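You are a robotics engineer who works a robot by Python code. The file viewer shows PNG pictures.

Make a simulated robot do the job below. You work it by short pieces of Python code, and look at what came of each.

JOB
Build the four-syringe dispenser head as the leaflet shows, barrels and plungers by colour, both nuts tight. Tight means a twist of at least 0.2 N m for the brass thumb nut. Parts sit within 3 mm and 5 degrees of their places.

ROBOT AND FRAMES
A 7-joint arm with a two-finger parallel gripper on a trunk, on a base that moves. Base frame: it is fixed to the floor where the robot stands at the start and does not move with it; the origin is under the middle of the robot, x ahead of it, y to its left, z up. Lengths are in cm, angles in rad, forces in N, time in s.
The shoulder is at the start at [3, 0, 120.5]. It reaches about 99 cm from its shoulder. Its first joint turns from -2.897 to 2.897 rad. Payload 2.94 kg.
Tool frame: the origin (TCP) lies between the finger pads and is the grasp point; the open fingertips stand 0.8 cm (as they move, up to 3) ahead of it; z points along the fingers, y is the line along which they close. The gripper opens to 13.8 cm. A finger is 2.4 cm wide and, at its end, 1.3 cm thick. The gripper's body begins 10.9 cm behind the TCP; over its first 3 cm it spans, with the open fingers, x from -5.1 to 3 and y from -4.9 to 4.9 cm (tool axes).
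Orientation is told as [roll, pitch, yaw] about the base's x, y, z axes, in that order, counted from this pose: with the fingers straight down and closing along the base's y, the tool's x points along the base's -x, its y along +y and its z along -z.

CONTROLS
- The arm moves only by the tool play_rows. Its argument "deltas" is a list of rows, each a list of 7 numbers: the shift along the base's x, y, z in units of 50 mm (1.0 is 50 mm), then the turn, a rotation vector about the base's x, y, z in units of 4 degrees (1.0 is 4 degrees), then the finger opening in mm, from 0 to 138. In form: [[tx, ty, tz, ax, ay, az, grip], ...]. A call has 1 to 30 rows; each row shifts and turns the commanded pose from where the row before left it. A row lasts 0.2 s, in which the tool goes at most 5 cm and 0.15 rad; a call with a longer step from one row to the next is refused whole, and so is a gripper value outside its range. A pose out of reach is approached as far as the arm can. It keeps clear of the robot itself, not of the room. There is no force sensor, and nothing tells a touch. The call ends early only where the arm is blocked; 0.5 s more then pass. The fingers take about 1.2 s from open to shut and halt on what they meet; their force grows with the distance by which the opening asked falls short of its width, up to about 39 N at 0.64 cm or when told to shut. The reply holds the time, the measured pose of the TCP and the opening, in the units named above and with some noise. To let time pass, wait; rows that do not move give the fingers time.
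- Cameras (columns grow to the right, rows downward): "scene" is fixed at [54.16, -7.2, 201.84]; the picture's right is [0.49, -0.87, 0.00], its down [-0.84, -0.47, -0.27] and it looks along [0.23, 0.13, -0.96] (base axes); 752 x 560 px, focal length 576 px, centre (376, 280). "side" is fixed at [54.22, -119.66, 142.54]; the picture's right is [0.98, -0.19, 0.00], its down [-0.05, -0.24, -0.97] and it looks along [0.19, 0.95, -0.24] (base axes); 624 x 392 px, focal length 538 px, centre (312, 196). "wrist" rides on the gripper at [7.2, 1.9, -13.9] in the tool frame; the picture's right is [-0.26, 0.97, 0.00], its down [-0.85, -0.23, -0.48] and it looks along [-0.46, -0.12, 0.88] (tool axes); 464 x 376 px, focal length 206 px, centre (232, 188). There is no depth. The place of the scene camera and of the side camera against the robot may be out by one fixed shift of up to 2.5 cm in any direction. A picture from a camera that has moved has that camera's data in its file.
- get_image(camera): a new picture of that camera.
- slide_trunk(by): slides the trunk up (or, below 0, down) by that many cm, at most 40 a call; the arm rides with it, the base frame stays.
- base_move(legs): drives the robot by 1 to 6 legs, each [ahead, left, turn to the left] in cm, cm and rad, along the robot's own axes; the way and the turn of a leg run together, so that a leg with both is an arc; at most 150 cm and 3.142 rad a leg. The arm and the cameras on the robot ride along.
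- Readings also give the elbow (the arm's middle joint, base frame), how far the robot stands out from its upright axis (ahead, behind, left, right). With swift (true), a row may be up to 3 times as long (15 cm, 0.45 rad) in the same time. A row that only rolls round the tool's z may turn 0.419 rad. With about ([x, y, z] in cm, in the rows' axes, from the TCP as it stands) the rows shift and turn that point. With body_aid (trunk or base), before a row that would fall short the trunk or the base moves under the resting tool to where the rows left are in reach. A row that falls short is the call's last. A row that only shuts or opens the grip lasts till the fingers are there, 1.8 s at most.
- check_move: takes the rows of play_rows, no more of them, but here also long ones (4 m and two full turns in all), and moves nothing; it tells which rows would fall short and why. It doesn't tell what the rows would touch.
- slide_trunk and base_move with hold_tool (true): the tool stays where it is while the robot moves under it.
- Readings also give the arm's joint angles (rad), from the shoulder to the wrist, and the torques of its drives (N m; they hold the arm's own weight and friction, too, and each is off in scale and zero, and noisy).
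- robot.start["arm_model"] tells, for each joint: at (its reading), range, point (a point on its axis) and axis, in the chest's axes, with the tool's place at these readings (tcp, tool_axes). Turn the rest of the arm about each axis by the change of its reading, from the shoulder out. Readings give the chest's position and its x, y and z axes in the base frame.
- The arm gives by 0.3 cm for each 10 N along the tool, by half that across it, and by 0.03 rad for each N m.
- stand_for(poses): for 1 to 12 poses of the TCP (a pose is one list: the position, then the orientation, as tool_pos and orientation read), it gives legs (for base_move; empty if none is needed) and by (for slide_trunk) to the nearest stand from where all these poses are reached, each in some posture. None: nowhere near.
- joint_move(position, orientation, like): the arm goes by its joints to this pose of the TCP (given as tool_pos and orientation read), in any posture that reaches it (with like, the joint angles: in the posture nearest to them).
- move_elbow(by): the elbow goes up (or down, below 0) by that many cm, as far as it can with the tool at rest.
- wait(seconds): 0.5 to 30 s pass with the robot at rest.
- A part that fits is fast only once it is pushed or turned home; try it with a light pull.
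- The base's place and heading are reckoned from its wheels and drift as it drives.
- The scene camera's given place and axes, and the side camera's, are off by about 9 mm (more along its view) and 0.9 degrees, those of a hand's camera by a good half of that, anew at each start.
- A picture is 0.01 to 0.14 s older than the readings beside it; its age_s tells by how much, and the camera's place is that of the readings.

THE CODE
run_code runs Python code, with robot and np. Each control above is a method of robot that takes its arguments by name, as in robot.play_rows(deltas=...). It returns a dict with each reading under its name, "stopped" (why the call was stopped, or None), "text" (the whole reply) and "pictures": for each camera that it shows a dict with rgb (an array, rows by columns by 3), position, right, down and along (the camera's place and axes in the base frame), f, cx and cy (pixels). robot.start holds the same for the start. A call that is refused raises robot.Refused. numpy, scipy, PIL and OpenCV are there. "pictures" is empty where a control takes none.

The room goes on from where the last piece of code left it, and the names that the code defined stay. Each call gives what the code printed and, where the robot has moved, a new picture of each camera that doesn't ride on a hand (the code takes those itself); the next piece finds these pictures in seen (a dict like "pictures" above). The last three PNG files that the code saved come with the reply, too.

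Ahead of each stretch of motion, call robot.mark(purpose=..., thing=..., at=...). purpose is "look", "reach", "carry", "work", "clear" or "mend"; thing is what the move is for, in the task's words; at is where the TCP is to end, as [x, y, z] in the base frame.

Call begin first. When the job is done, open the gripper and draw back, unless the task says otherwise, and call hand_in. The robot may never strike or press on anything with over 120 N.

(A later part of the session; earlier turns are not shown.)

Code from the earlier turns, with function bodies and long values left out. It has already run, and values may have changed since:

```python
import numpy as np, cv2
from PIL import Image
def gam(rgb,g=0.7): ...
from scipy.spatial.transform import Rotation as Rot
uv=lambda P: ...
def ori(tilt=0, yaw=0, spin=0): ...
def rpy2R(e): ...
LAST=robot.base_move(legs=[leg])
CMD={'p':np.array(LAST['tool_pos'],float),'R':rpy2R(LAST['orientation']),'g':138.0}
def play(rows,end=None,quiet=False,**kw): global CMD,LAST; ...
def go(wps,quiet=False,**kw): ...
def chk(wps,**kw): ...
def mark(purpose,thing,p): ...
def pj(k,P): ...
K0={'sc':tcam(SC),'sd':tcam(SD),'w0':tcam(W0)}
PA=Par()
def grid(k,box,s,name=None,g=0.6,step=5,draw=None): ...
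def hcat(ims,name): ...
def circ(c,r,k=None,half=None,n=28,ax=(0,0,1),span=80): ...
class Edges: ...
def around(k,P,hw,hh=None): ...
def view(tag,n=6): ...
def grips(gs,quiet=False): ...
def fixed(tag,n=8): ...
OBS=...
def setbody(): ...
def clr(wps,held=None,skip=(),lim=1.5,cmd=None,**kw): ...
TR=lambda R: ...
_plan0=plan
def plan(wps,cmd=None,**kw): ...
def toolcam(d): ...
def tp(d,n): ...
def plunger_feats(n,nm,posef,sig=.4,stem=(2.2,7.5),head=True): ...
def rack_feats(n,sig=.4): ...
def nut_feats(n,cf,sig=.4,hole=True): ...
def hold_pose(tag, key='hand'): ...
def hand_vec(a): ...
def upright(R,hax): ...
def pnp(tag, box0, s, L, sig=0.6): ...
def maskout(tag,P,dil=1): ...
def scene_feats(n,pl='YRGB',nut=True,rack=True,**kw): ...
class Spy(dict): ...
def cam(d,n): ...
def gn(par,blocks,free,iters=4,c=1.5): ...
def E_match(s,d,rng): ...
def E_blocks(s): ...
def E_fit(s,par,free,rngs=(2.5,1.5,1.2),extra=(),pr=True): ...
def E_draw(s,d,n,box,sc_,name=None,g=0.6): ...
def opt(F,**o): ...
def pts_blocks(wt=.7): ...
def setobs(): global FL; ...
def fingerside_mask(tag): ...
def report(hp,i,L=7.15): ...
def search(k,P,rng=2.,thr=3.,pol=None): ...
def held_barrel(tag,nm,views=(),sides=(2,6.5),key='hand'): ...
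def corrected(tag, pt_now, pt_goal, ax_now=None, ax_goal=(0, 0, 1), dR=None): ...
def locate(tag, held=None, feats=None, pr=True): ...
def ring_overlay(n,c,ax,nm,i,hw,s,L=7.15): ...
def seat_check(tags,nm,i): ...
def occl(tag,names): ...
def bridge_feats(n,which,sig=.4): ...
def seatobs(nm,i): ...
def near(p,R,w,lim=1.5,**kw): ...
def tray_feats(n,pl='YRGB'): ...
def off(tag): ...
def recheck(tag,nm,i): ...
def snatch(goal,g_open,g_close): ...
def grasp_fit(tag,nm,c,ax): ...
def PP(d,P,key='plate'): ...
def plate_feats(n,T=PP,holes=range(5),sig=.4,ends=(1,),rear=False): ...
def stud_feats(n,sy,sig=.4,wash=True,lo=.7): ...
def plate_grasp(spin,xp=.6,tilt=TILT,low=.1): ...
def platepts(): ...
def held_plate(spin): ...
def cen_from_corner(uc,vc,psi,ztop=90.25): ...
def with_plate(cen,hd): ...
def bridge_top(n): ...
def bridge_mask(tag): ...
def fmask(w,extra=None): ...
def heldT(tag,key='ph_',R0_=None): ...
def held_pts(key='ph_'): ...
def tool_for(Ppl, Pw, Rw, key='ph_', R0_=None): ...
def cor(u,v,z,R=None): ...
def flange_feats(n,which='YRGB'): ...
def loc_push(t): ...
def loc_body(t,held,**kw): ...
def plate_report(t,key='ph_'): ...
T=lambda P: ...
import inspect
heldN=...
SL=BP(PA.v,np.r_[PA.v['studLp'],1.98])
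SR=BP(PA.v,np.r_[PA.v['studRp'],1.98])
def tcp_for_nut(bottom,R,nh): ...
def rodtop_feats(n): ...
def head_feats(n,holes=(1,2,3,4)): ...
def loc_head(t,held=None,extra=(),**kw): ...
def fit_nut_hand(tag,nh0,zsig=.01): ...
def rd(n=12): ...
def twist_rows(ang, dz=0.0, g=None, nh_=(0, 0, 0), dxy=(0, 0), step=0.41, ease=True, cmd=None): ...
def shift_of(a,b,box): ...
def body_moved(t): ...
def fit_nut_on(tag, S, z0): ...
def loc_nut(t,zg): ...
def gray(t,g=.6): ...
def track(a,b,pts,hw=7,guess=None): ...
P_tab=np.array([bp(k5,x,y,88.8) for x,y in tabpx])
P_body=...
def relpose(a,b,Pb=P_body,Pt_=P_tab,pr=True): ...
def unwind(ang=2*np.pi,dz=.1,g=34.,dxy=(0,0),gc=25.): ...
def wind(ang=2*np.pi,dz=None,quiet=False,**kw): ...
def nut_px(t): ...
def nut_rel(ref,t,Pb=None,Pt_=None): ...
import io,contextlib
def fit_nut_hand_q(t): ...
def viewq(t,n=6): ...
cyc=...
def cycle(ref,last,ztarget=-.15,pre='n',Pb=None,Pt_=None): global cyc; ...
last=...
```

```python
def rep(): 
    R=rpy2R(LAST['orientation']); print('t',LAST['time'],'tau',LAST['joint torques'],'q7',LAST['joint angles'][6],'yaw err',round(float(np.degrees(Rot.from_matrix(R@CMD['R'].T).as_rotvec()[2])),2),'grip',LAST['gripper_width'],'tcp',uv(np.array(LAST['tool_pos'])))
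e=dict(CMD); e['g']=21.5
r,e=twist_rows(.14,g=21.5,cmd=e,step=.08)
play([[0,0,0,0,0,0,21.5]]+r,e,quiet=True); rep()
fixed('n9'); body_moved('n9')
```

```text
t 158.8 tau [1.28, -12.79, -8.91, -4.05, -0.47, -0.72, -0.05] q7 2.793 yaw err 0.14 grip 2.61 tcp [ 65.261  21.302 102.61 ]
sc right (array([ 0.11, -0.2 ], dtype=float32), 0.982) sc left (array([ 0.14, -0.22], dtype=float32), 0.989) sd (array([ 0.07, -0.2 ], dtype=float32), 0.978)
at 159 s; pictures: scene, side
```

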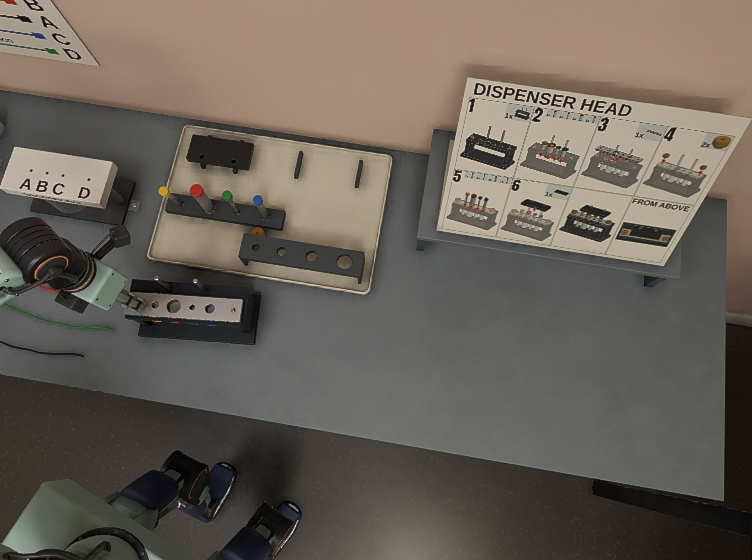

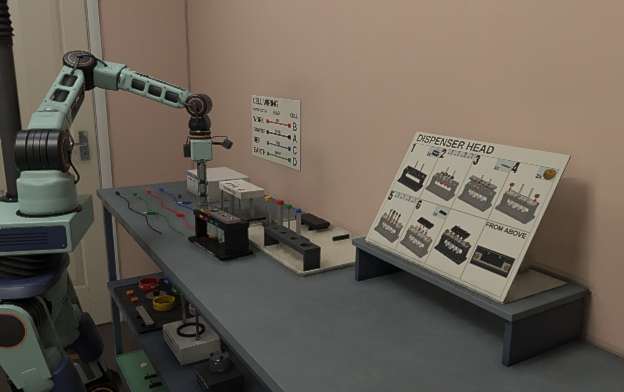

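```python
r,e=twist_rows(.15,step=.08); play(r,e,quiet=True); rep()
viewq('n10')
fixed('n9'); body_moved('n9')
ims=[]
for t in('nb5','na6','nb6','n10'):
    k=cam(PA.v,t); ims.append(grid(k,(212,158,252,204),8,g=.8))
hcat(ims,'c.png')
```

```text
t 159.9 tau [2.33, -13.78, -8.22, -4.18, -0.67, -0.49, -0.08] q7 2.936 yaw err 0.07 grip 2.51 tcp [ 65.245  21.318 102.6  ]
sc right (array([ 0.07, -0.2 ], dtype=float32), 0.98) sc left (array([ 0.13, -0.2 ], dtype=float32), 0.987) sd (array([ 0.06, -0.21], dtype=float32), 0.978)
at 160 s; pictures: scene, side, c.png
```

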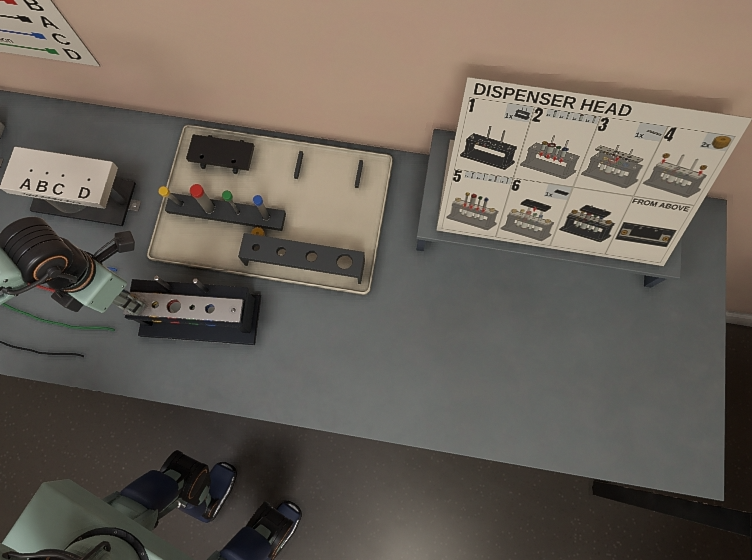

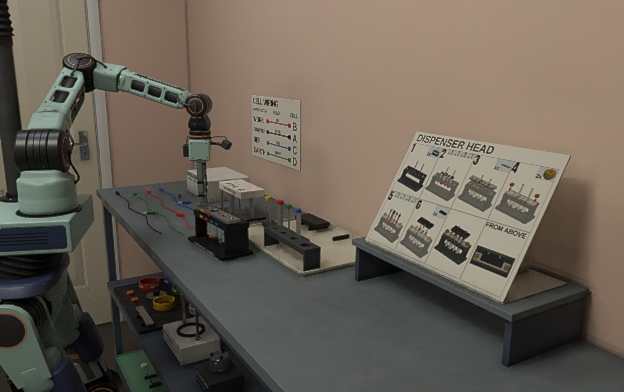

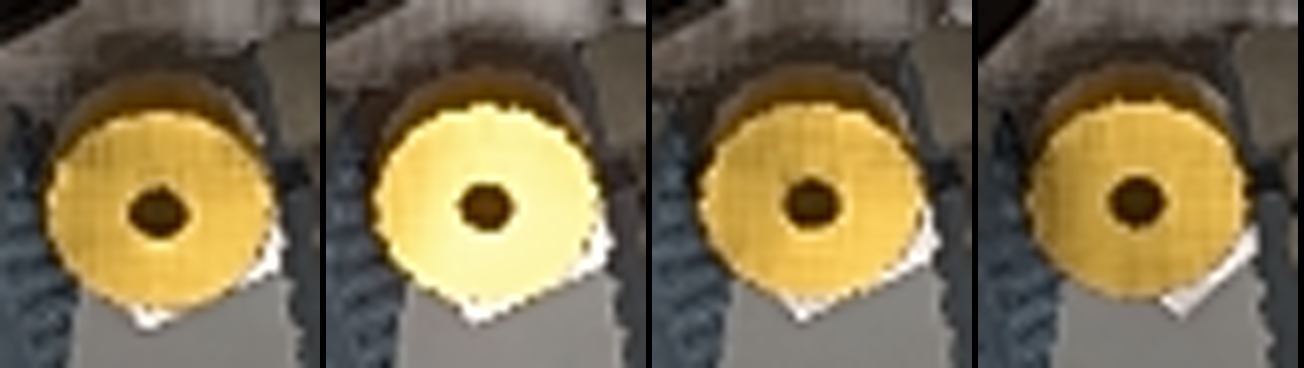

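```python
print('static ref',shift_of('sc_n0','sc_n9',(300,235,375,290)),shift_of('sd_n0','sd_n9',(290,240,330,275)))
cyc+=1
unwind(ang=2*np.pi+.29,dz=-.03,gc=23.); viewq(f'na{cyc}'); print(cyc,'before',nut_rel('n5',f'na{cyc}'))
turned=0
for i in range(4):
    wind(np.pi/2,dz=-.02,quiet=True,ease=False); rep(); turned+=np.pi/2
    if LAST['joint torques'][6]>0.03: print('torque up'); break
viewq(f'nb{cyc}')
if i==3: print(cyc,'after',nut_rel('n5',f'nb{cyc}'))
fixed('n9'); body_moved('n9')
```

```text
static ref (array([0.01, 0.01], dtype=float32), 0.994) (array([-0.05,  0.02], dtype=float32), 0.996)
t 165.1 tcp [ 65.406  21.292 102.5  ] cmd [ 65.402  21.364 102.901] rot err deg [-0.113 -0.389  0.251] grip 2.6 stopped None
  q [-0.681, 0.403, -0.12, 1.963, 0.065, 0.775, -2.824] tau [2.15, -14.28, -1.94, -7.04, -0.77, 0.03, -0.2] chest [14.03, 18.08, 120.41] elbow [ 38.536  16.594 152.18 ]
7 before (-0.363, array([-0.02, -0.06, -0.25]), array([0.07, 0.04, 1.5 ]))
t 166.4 tau [0.87, -13.9, -1.82, -6.93, 0.03, 0.01, 0.07] q7 -1.435 yaw err 0.17 grip 2.6 tcp [ 65.333  21.18  102.42 ]
torque up
sc right (array([-0.05, -0.08], dtype=float32), 0.997) sc left (array([ 0.24, -0.11], dtype=float32), 0.986) sd (array([ 0.04, -0.2 ], dtype=float32), 0.981)
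at 166 s; pictures: scene, side
```

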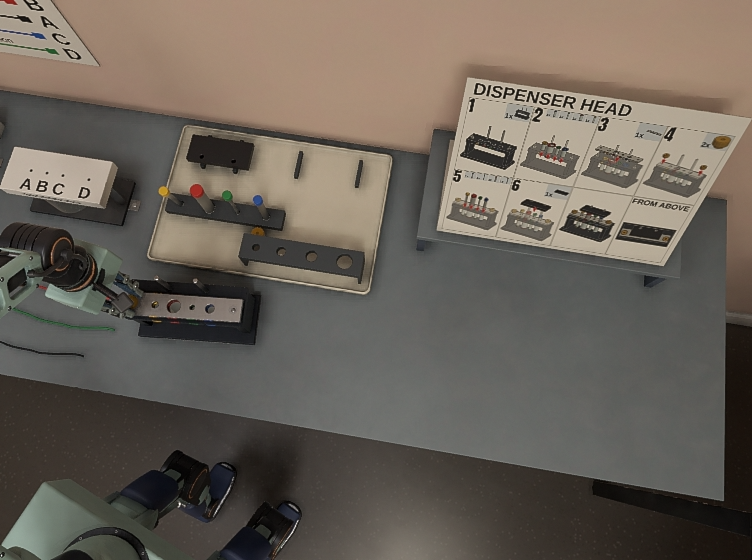

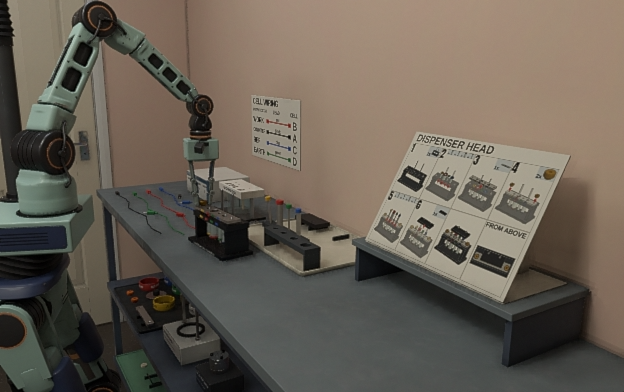

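```python
e=dict(CMD); e['g']=14.
r,e=twist_rows(.25,g=14.,cmd=e,step=.09)
play([[0,0,0,0,0,0,14.]]+r,e,quiet=True); rep()
fixed('n9'); body_moved('n9')
```

```text
t 167.8 tau [0.14, -14.21, -2.39, -7.34, 0.16, 0.11, 0.07] q7 -1.213 yaw err 0.29 grip 2.6 tcp [ 65.325  21.215 102.4  ]
sc right (array([-0.03, -0.05], dtype=float32), 0.997) sc left (array([ 0.25, -0.12], dtype=float32), 0.986) sd (array([ 0.06, -0.23], dtype=float32), 0.982)
at 168 s; pictures: scene, side
```

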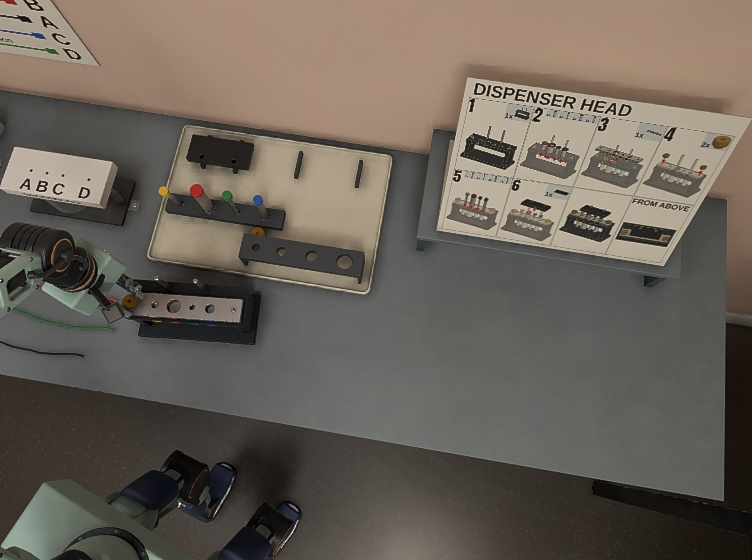

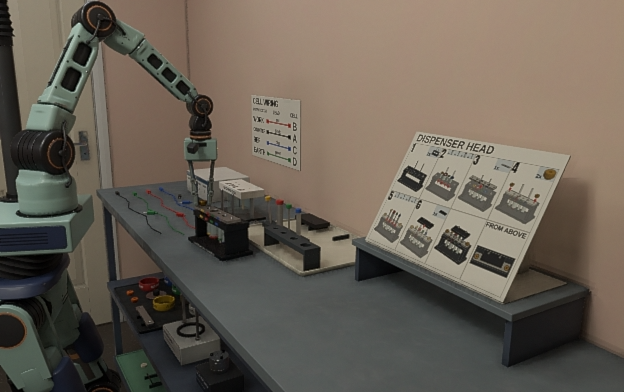

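```python
for i in range(2):
    r,e=twist_rows(.55,step=.2,dz=-.007); play(r,e,quiet=True); rep()
    fixed('n9'); body_moved('n9')
    s=shift_of('sc_n0','sc_n9',(240,315,266,350))[0]
    if LAST['joint torques'][6]>.19 or np.abs(s).max()>.8: break
```

```text
t 168.7 tau [0.19, -16.71, -4.0, -9.6, 0.01, -0.14, 0.26] q7 -0.735 yaw err 0.23 grip 2.56 tcp [ 65.315  21.218 102.27 ]
sc right (array([-0.13, -0.07], dtype=float32), 0.994) sc left (array([ 0.18, -0.34], dtype=float32), 0.974) sd (array([ 0.06, -0.21], dtype=float32), 0.98)
at 169 s; pictures: scene, side
```

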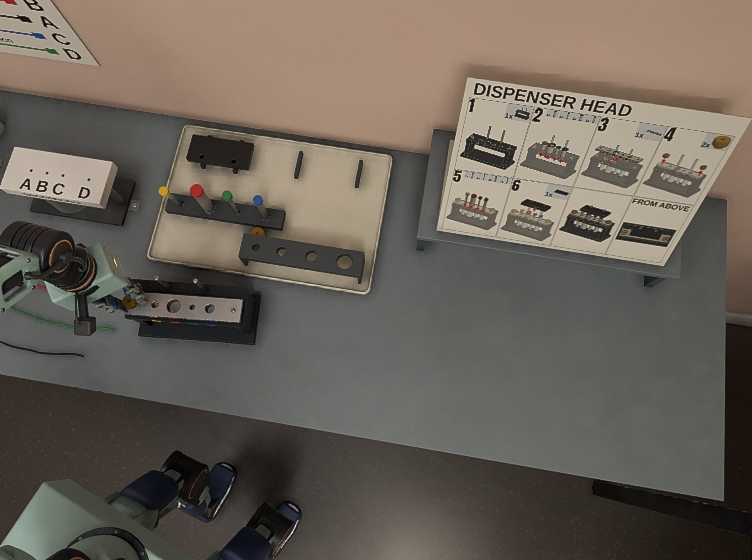

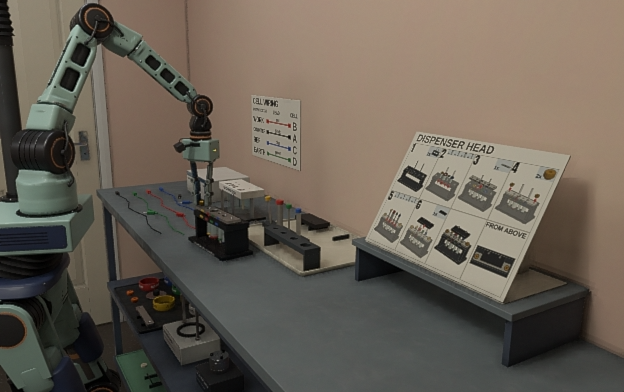

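```python
print(LAST['text'])
view('n11'); loc_head('n11',heldN); p,R=tp(PA.v,'n11'); nz=fit_nut_on('n11',SL,100.9); print(p,off('n11'),nz,R.T@(nz-p))
for t in('nb7',):
    loc_head(t,heldN); p,R=tp(PA.v,t); nz=fit_nut_on(t,SL,100.9); print(t,p,nz,R.T@(nz-p))
for t in('na7','nb7','n11'): print(t,fit_nut_hand_q(t))
Image.fromarray(cv2.resize(gam(K0['n11']['rgb'],.8),None,fx=2.5,fy=2.5,interpolation=cv2.INTER_CUBIC)).save('a.png')
hcat([grid(K0['sd_n4'],(185,190,245,235),10),grid(K0['sd_n9'],(185,190,245,235),10)],'b.png')
hcat([grid(cam(PA.v,t),(206,152,258,208),8,g=.8) for t in('na7','nb7','n11')],'c.png')
```

```text
time: 168.7
tool_pos: [54.11, 42.29, 102.27]
orientation: [0.001, 0.007, 0.98]
gripper_width: 2.56
joint angles: [-1.103, 0.489, -0.644, 1.955, 0.389, 0.831, -0.735]
joint torques: [0.19, -16.71, -4.0, -9.6, 0.01, -0.14, 0.26]
elbow: [27.58, 34.65, 150.92]
joints allow a turn about the tool's z of: [4.363, -3.491]
trunk travel left (down, up): [-42.5, 2.8]
robot x, y, heading: [14.41, 18.46, 0.007]
stands out: [45.8, 28.3, 29.7, 28.3]
chest position: [14.07, 18.05, 120.46]
chest axes: [[1.0, 0.0028, -0.0002], [-0.0028, 1.0, -0.0002], [0.0002, 0.0002, 1.0]]
n11 tcp(cam) [ 65.355  21.327 102.699] minus cmd [-0.047 -0.037 -0.174] rot [-0.146  0.417  0.394]
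edges 159 median |r|/sig 0.51
   e_n11 [-0.014 -0.156 -0.135 -0.001  0.     0.004] +- [0.033 0.028 0.035 0.001 0.002 0.001]
edges 27 median |r|/sig 0.95
   nz [ 65.402  21.276 101.088] +- [0.033 0.016 0.07 ]
[ 65.326  21.193 102.561] [-0.076 -0.171 -0.313] [ 65.402  21.276 101.088] [-0.122  0.018  1.472]
edges 143 median |r|/sig 0.67
   e_nb7 [-0.025 -0.061 -0.064  0.001  0.001 -0.001] +- [0.031 0.029 0.026 0.001 0.002 0.001]
edges 25 median |r|/sig 0.71
   nz [ 65.362  21.308 101.136] +- [0.018 0.033 0.07 ]
nb7 [ 65.36   21.201 102.822] [ 65.362  21.308 101.136] [-0.107  0.004  1.686]
na7 [0.07  0.035 1.5  ]
nb7 [-0.013  0.034  1.5  ]
n11 [-0.134  0.007  1.5  ]
at 169 s; pictures: a.png, b.png, c.png
```

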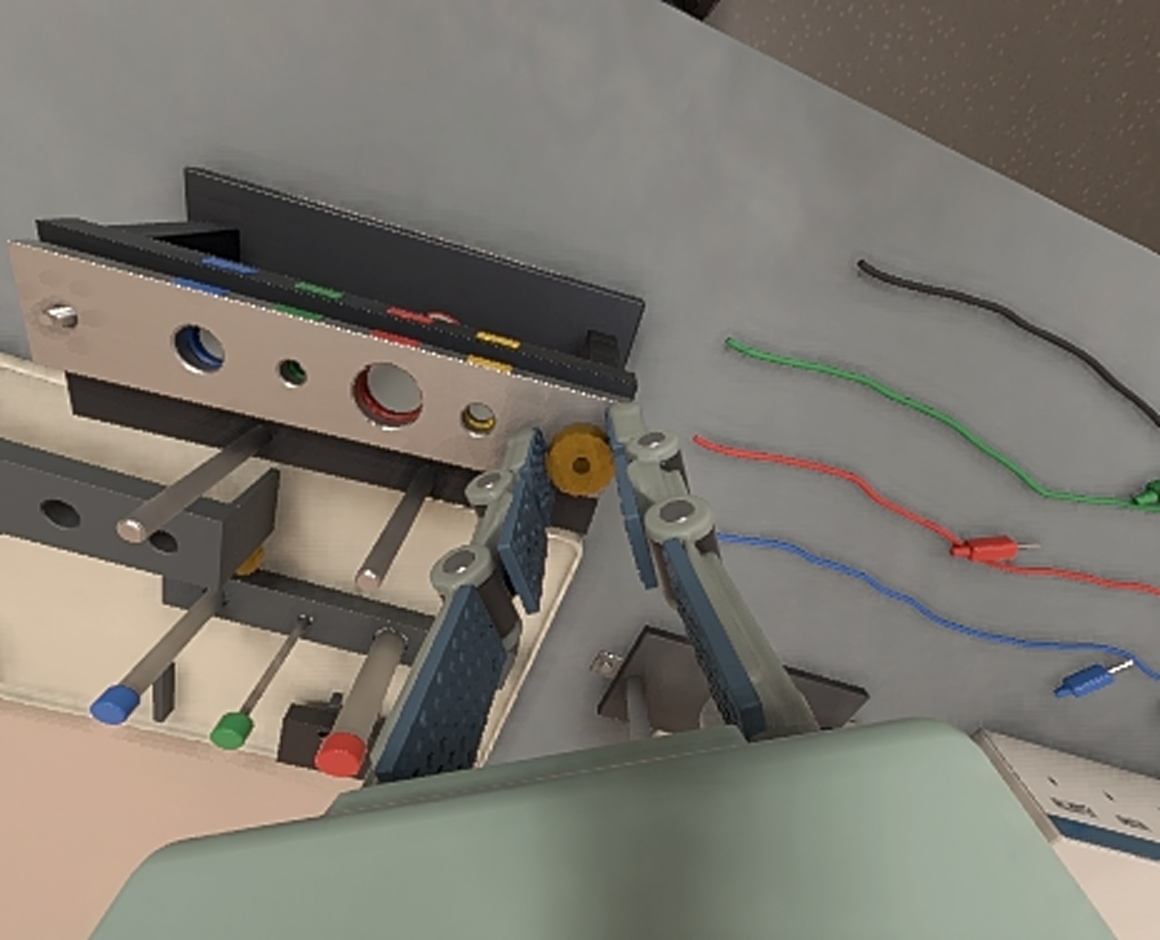

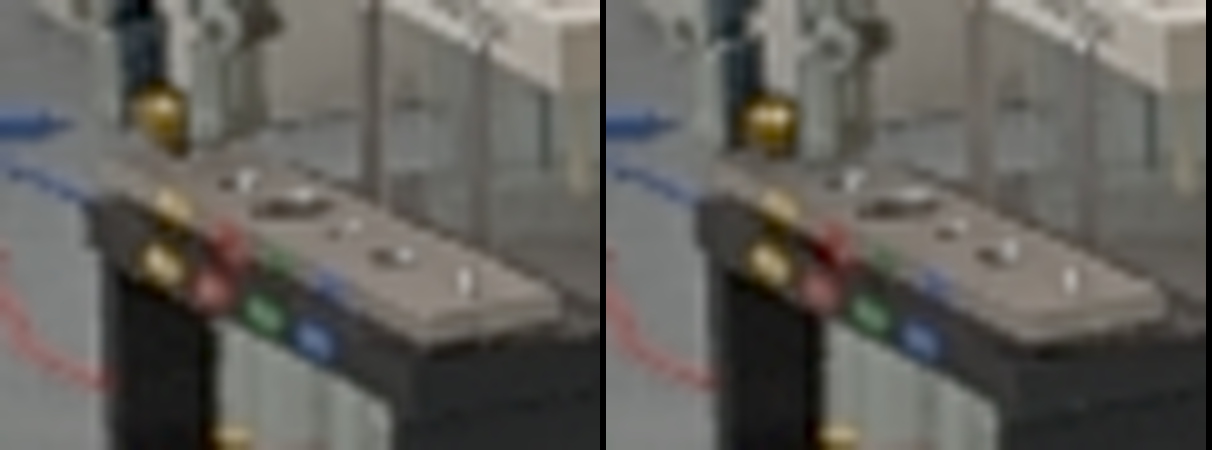

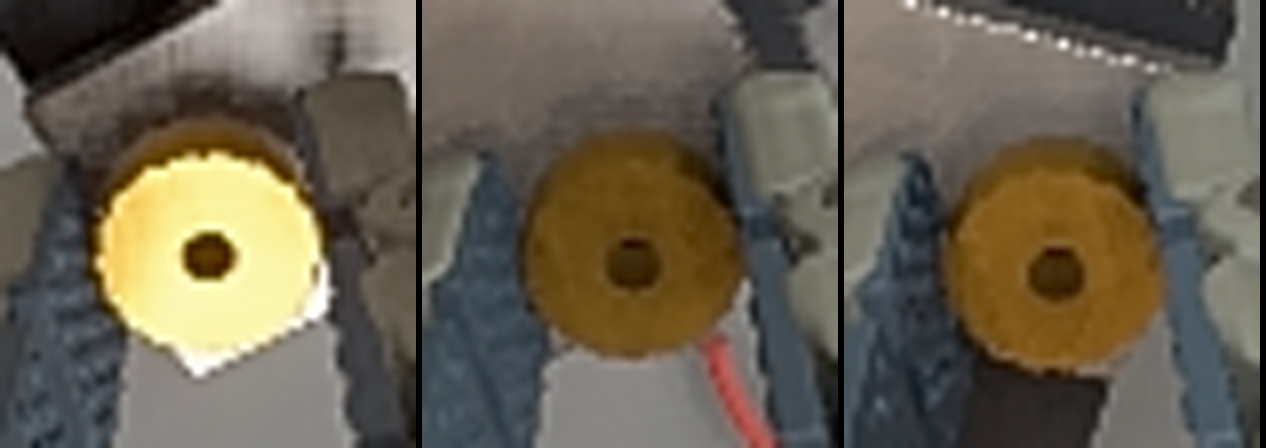

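```python
print(list(OBS)); 
def cylobs(c,r,z0,z1):
    c=np.array(c[:2],float)
    def f(W):
        dr=np.linalg.norm(W[:,:2]-c,axis=1)-r; dz=np.maximum(z0-W[:,2],W[:,2]-z1)
        return np.where((dr>0)|(dz>0),np.hypot(np.maximum(dr,0),np.maximum(dz,0)),np.maximum(dr,dz))
    return f
OBS['nut1']=cylobs(SL,1.32,99.4,101.15)
# refit nut 2 from the views taken at the first nut
PA.add('nut2p',PA.v['nut2p'].copy(),[.2,.2,.2])
F=[]
for t in('n0','n1'): F+=opt([(t,lambda d,k:circ(d['nut2p'],1.27,n=32),.5),(t,lambda d,k:circ(d['nut2p'],.29,n=12),.3)],mask=K0[t]['mask'])
old=PA.v['nut2p'].copy(); Edges(F).fit(PA,['nut2p'],rngs=(2,1.3,1.)); print(old,PA.v['nut2p']); new2=PA.v['nut2p'].copy(); PA.v['nut2p']=old
for u in(85.1,85.2,85.3): print(u,near(np.array([u,4.44,92.2]),TR(ori(0,0)),3.4,skip=('nut2',)))
```

```text
['floor', 'wall', 'rimF', 'rimL', 'rimB', 'bridge', 'legL', 'legR', 'prack', 'pusher', 'cell', 'shelf', 'leaf', 'rail1', 'rail2', 'plY', 'plR', 'plG', 'plB', 'nut1', 'body', 'base', 'rodL', 'studL', 'rodR', 'studR', 'flR', 'flG', 'flY', 'flB', 'nut2', 'plate']
edges 88 median |r|/sig 0.6
   nut2p [85.028  4.472 90.566] +- [0.013 0.01  0.066]
[85.136  4.434 90.37 ] [85.028  4.472 90.566]
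85.1 [(0.35, 'f-', 'bridge'), (0.42, 'f+', 'floor'), (0.53, 'f+', 'prack'), (0.63, 'f+', 'legL'), (1.43, 'f+', 'plG')]
85.2 [(0.42, 'f+', 'floor'), (0.43, 'f+', 'prack'), (0.45, 'f-', 'bridge'), (0.73, 'f+', 'legL'), (1.33, 'f+', 'plG')]
85.3 [(0.33, 'f+', 'prack'), (0.42, 'f+', 'floor'), (0.55, 'f-', 'bridge'), (0.82, 'f+', 'legL'), (1.24, 'f+', 'plG'), (1.46, 'f-', 'plB')]
at 169 s; pictures: none, as the robot has not moved
```

```python
PA.v['nut2p']=np.array([85.06,4.46,90.53]); NH=1.63
R2=ori(0,0)
# the robot's own aim has crept below my record of it; re-base my record on the readings
CMD['p']=CMD['p']+[0,0,-.3]
p0=uv(CMD['p']); oo=np.array([-.05,-.09,.15])
hov=np.array([85.12,4.46,95.4])-oo
W=[(p0+[0,0,3.2],None,34),((68.5,19.,109.6),ori(0,30),34),((76,12,109.),ori(0,14),34),((84.2,5.2,102.5),R2,34),(hov+[0,0,3],R2,34),(hov,R2,34,8)]
e=dict(CMD); e['g']=34.
clr(W,lim=1.6,cmd=e) if 'cmd' in inspect.getsource(clr) else clr(W,lim=1.6)
chk(W)
```

```text
16 rows; near: [((0.35, 'f-', 0), 'nut1'), ((0.57, 'f-', 15), 'bridge'), ((0.74, 'f+', 15), 'legL'), ((0.83, 'f+', 0), 'plate'), ((1.23, 'f-', 3), 'rodL'), ((1.33, 'f+', 15), 'plG'), ((1.4, 'f-', 0), 'studL'), ((1.53, 'f-', 14), 'plB')]
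16 every row is in reach
at 169 s; pictures: scene, side
```

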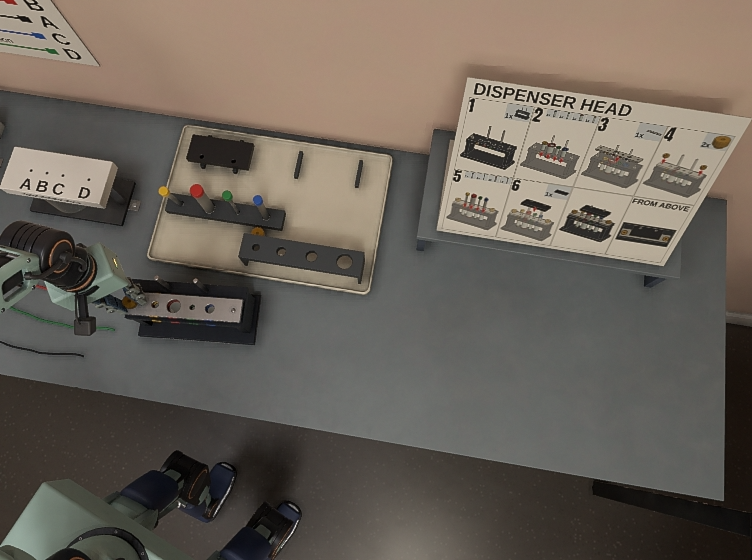

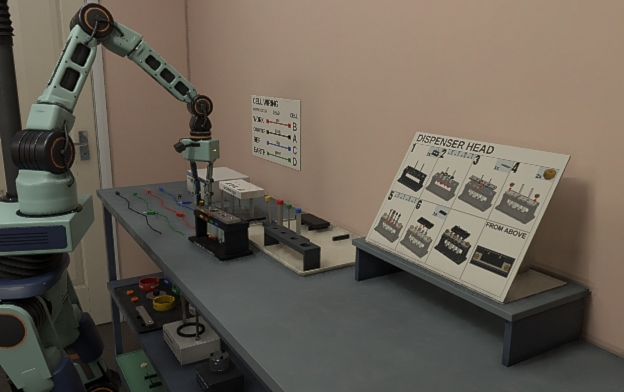

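```python
hov=np.array([85.15,4.46,95.8])-oo
W=[(p0+[0,0,3.6],None,34),((67.6,19.7,110.),ori(0,31),34),((76,12,109.3),ori(0,14),34),((84.2,5.2,102.5),R2,34),(hov+[0,0,3],R2,34),(hov,R2,34,8)]
mark('clear','first thumb nut',p0+[0,0,3.6])
grips([34],quiet=True); rep()
mark('reach','second thumb nut',[85.12,4.46,92.25])
go(W,speed=16)
view('m0'); fixed('m0')
Image.fromarray(cv2.resize(gam(K0['m0']['rgb'],.6),None,fx=2.5,fy=2.5,interpolation=cv2.INTER_CUBIC)).save('a.png')
hcat([grid(K0['sd_n0'],(185,190,245,235),10),grid(K0['sd_m0'],(185,190,245,235),10)],'b.png')
```

```text
t 169.5 tau [-0.01, -13.62, -2.39, -6.62, -0.07, 0.02, -0.09] q7 -0.726 yaw err -0.17 grip 3.33 tcp [ 65.416  21.086 102.49 ]
t 173.1 tcp [85.045  4.412 95.61 ] cmd [85.2   4.55 95.65] rot err deg [ 0.    -0.057  0.098] grip 3.33 stopped None
  q [-0.574, 1.065, -0.654, 1.154, 0.634, 1.119, -0.442] tau [0.61, -22.25, -3.8, -7.3, 0.01, -0.07, -0.18] chest [13.95, 17.96, 120.55] elbow [ 54.604  16.499 135.63 ]
m0 tcp(cam) [85.     4.511 95.874] minus cmd [-0.2   -0.039  0.224] rot [ 0.01  -0.063  0.078]
at 173 s; pictures: scene, side, a.png, b.png
```

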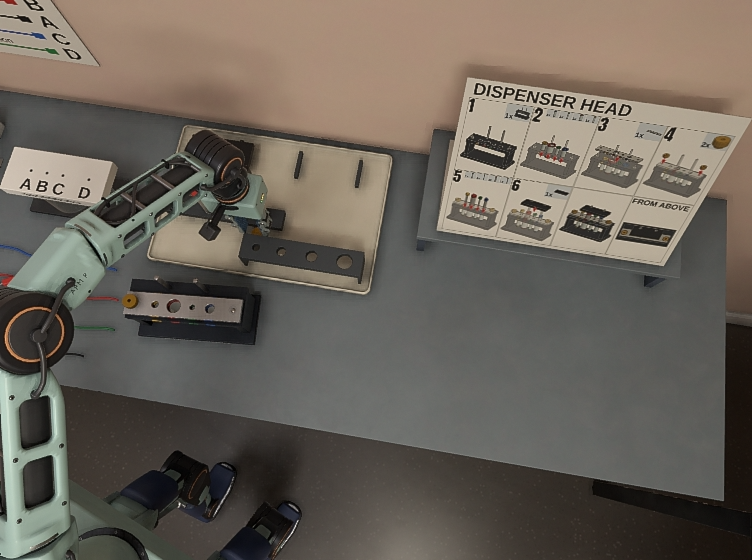

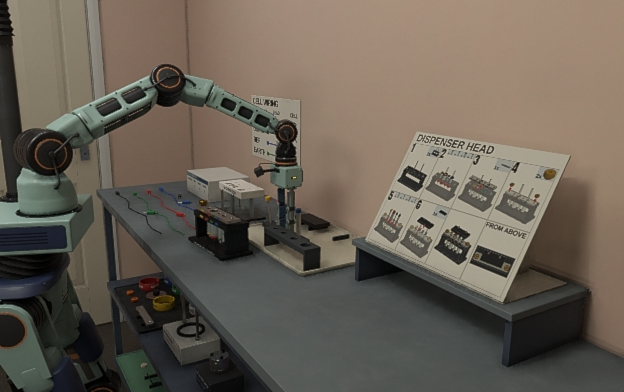

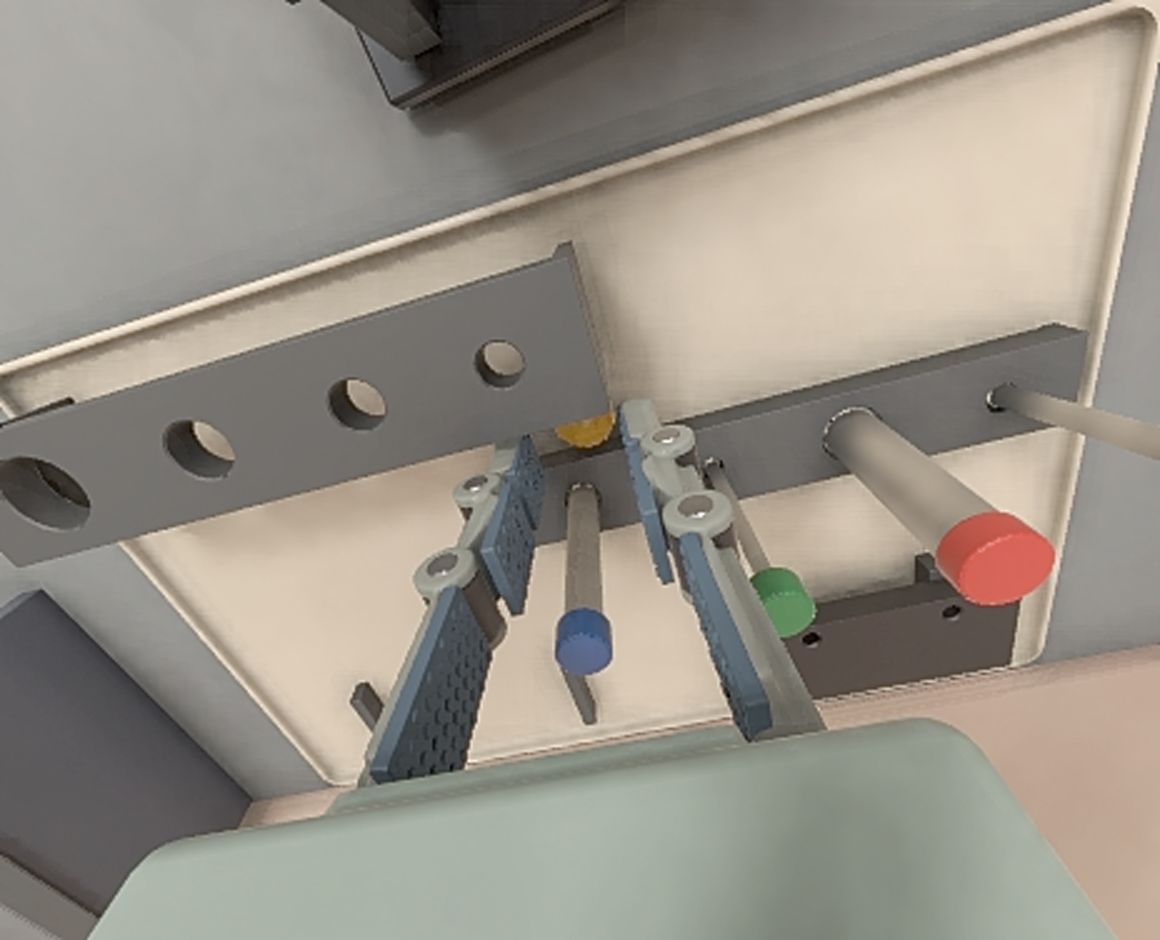

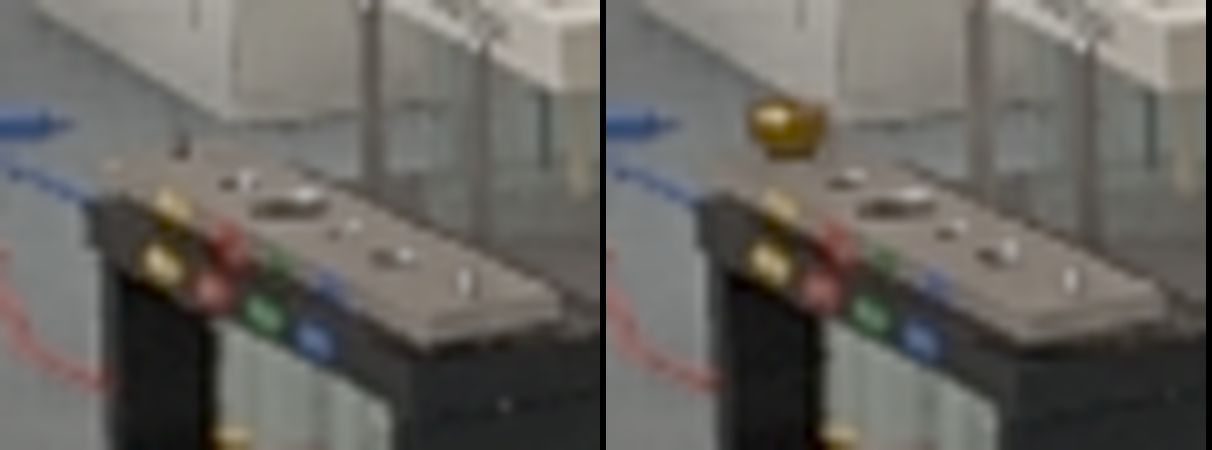

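```python
E=locate('m0',feats=tray_feats('m0','RGB')+bridge_top('m0'))
p,R=tp(PA.v,'m0'); print(p,off('m0'))
PA.add('tmp',PA.v['nut2p'].copy(),[.2,.2,.03])
Edges(opt([('m0',lambda d,k:circ(d['tmp'],1.27,k,'far',28,span=65),.4)],mask=K0['m0']['mask'])).fit(PA,['tmp'],rngs=(2,1.3,1.))
k=cam(PA.v,'m0'); E.draw(PA.v,'m0',(150,110,330,290),6,'a.png')
grid(k,around(k,PA.v['nut2p'],30),12,'b.png',draw=[(pj(k,circ(PA.v['nut2p'],1.27,n=30)),(255,0,0))]);
```

```text
edges 176 median |r|/sig 0.44
   e_m0 [ 0.057 -0.193 -0.059  0.004  0.001  0.001] +- [0.021 0.021 0.015 0.001 0.001 0.001]
[85.049  4.391 95.799] [-0.151 -0.159  0.149]
edges 14 median |r|/sig 0.34
   tmp [85.043  4.583 90.53 ] +- [0.022 0.022 0.03 ]
at 173 s; pictures: a.png, b.png
```

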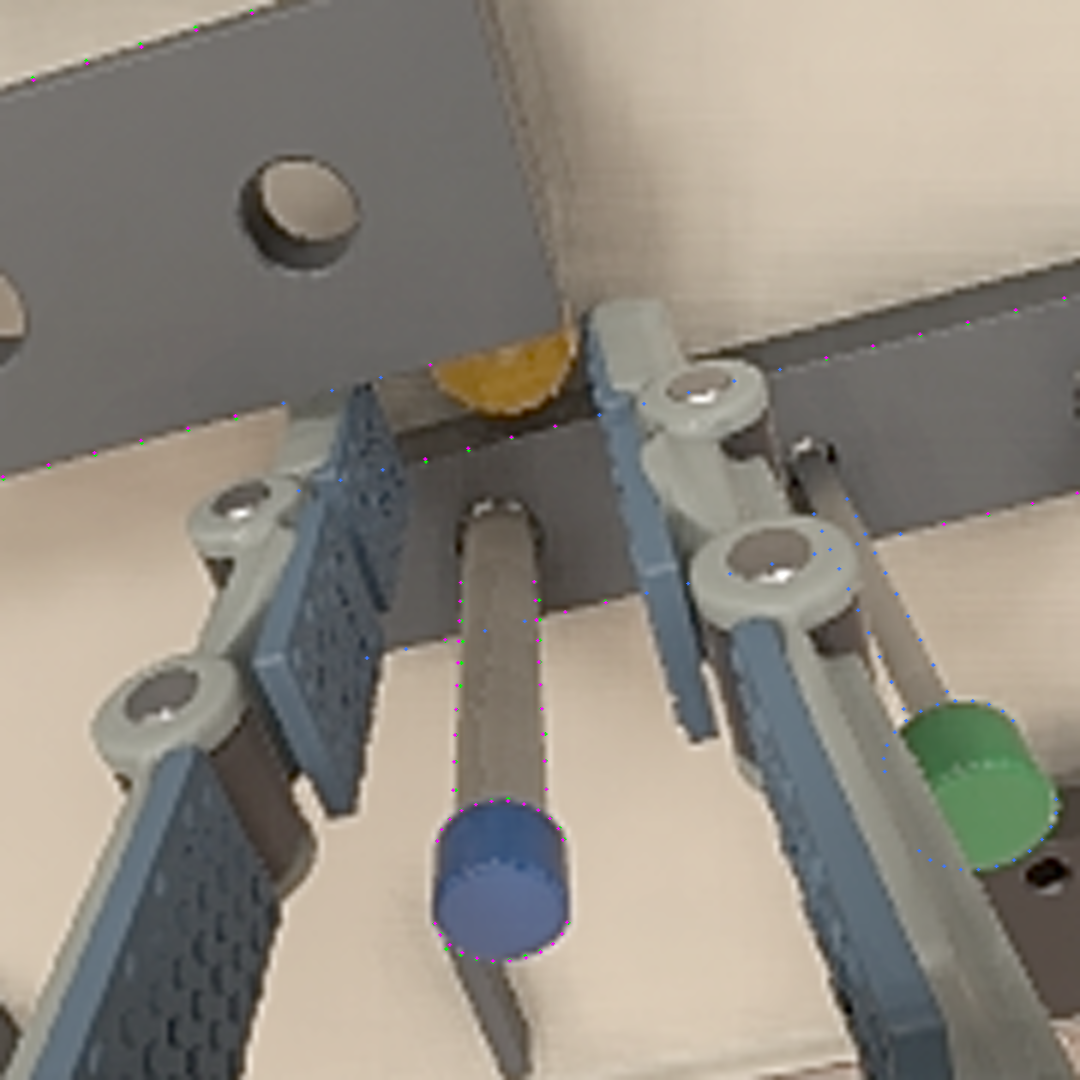

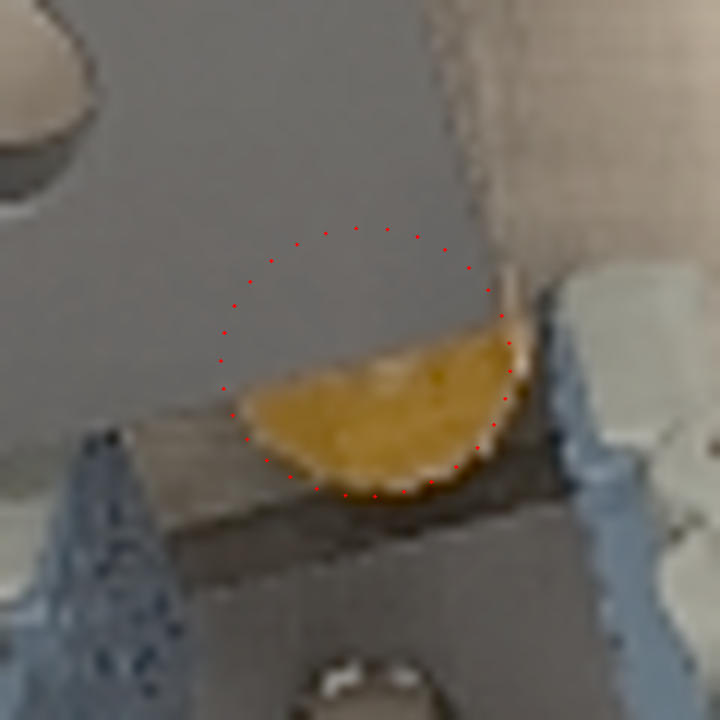

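```python
o2=off('m0'); pg=np.array([85.11,4.55,92.3])
go([(pg-o2+[0,0,2.4],R2,34),(pg-o2,R2,34)],speed=6)
grips([14])
view('m1')
Image.fromarray(cv2.resize(gam(K0['m1']['rgb'],.6),None,fx=2.5,fy=2.5,interpolation=cv2.INTER_CUBIC)).save('a.png')
E=locate('m1',feats=tray_feats('m1','RGB')+bridge_top('m1'))
p,R=tp(PA.v,'m1'); print(p,off('m1'))
```

```text
t 174.6 tcp [84.971  4.471 92.02 ] cmd [85.261  4.709 92.151] rot err deg [ 0.057 -0.057  0.098] grip 3.33 stopped None
  q [-0.574, 1.124, -0.653, 1.152, 0.675, 1.072, -0.457] tau [-0.58, -23.09, -4.18, -6.56, -0.02, -0.12, -0.15] chest [14.01, 17.93, 120.45] elbow [ 55.283  16.699 133.52 ]
t 175.3 tcp [84.974  4.48  92.02 ] cmd [85.261  4.709 92.151] rot err deg [ 0.    -0.115  0.155] grip 2.53 stopped None
  q [-0.574, 1.124, -0.653, 1.152, 0.675, 1.072, -0.457] tau [-0.05, -22.68, -4.56, -6.55, -0.05, 0.03, -0.18] chest [14.01, 17.93, 120.45] elbow [ 55.283  16.699 133.52 ]
m1 tcp(cam) [85.222  4.535 92.199] minus cmd [-0.039 -0.174  0.049] rot [-0.017 -0.1    0.093]
edges 142 median |r|/sig 0.53
   e_m1 [-0.057 -0.098  0.027  0.006  0.002  0.002] +- [0.016 0.019 0.014 0.001 0.001 0.001]
[85.141  4.544 92.197] [-0.119 -0.166  0.047]
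at 175 s; pictures: scene, side, a.png
```

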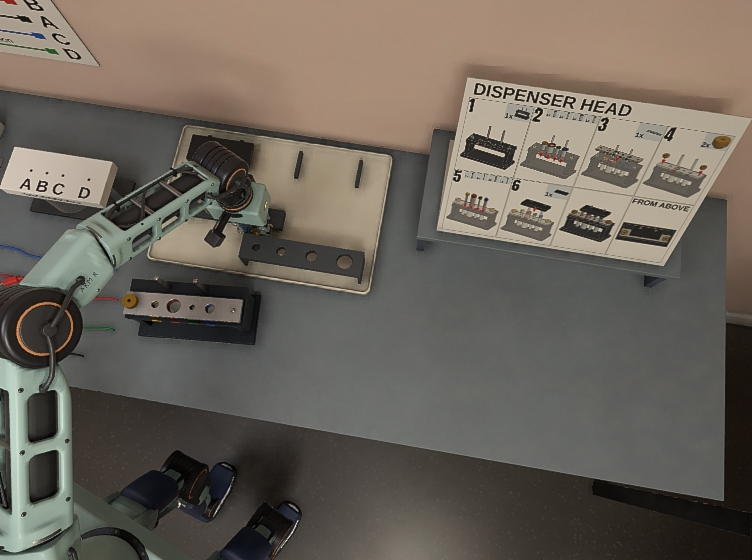

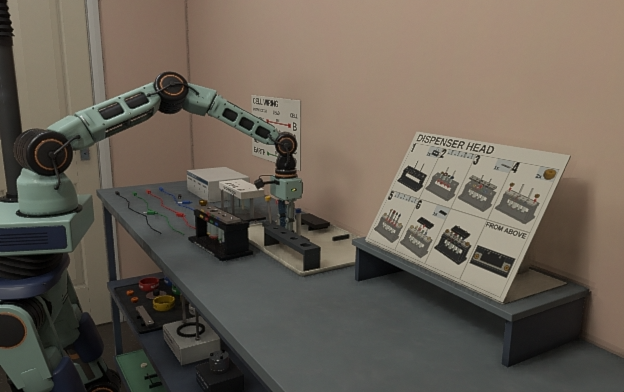

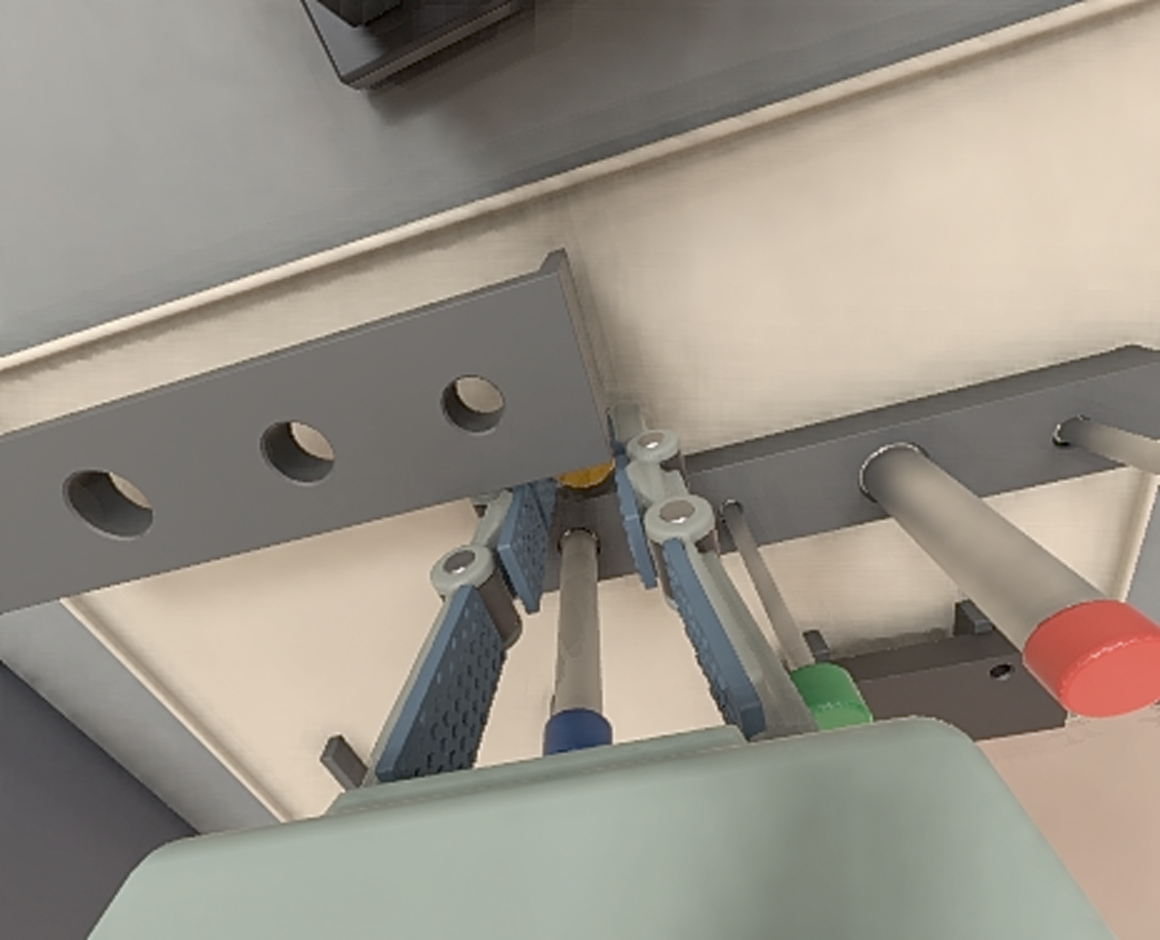

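```python
src=inspect.getsource(_plan0).replace('def plan(wps,speed=15.,wspeed=0.55,minrows=2,ease=True,cmd=None)','def _plan0(wps,speed=15.,wspeed=0.55,minrows=2,ease=True,cmd=None,maxrot=.146)').replace('<0.146','<maxrot')
exec(src)
nh=np.array([.05,0,1.69])
heldN=np.array([[nh[0]+1.32*np.cos(t),nh[1]+1.32*np.sin(t),nh[2]+z] for t in np.linspace(0,2*np.pi,16,endpoint=False) for z in(0,NH)])
R3=ori(0,146); p0=uv(CMD['p'])
p1=tcp_for_nut(SR+[0,0,3.2],R3,nh)-np.array([-.08,-.14,.15])
W=[(p0+[0,0,3.5],None,14,9),(p0+[0,0,6.6],R2,14,13),((81.5,3.9,103.),ori(0,15),14),((74,2.9,106.3),ori(0,95),14),(p1,R3,14)]
kw=dict(speed=15,wspeed=1.5,maxrot=.4)
clr(W,held=heldN,skip=('nut2',),lim=1.6,**kw); chk(W,**kw)
mark('carry','second thumb nut',tcp_for_nut(SR,R3,nh))
try: go(W,**kw)
except robot.Refused as e:
    print('refused',e); go(W,speed=15,wspeed=.72)
view('m2'); fixed('m2')
Image.fromarray(cv2.resize(gam(K0['m2']['rgb'],.7),None,fx=2.5,fy=2.5,interpolation=cv2.INTER_CUBIC)).save('a.png')
```

```text
15 rows; near: [((0.19, 'held', 0), 'floor'), ((0.3, 'held', 1), 'prack'), ((0.51, 'f+', 1), 'bridge'), ((0.51, 'f+', 1), 'legL'), ((1.22, 'f-', 0), 'plB'), ((1.57, 'f+', 1), 'plG')]
15 every row is in reach
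refused row 7 steps farther than a row can; nothing moved
t 180.3 tcp [ 67.1     2.976 106.56 ] cmd [ 67.086   3.166 106.462] rot err deg [-0.239 -0.046 -0.142] grip 2.53 stopped None
  q [-0.379, 0.375, -0.253, 1.88, 0.113, 0.901, -2.822] tau [0.13, -14.51, -0.97, -7.81, -0.09, 0.02, -0.11] chest [14.0, 17.93, 120.5] elbow [ 38.526  10.84  152.95 ]
m2 tcp(cam) [ 67.028   3.011 106.794] minus cmd [-0.058 -0.156  0.332] rot [-0.107  0.095 -0.074]
at 180 s; pictures: scene, side, a.png
```

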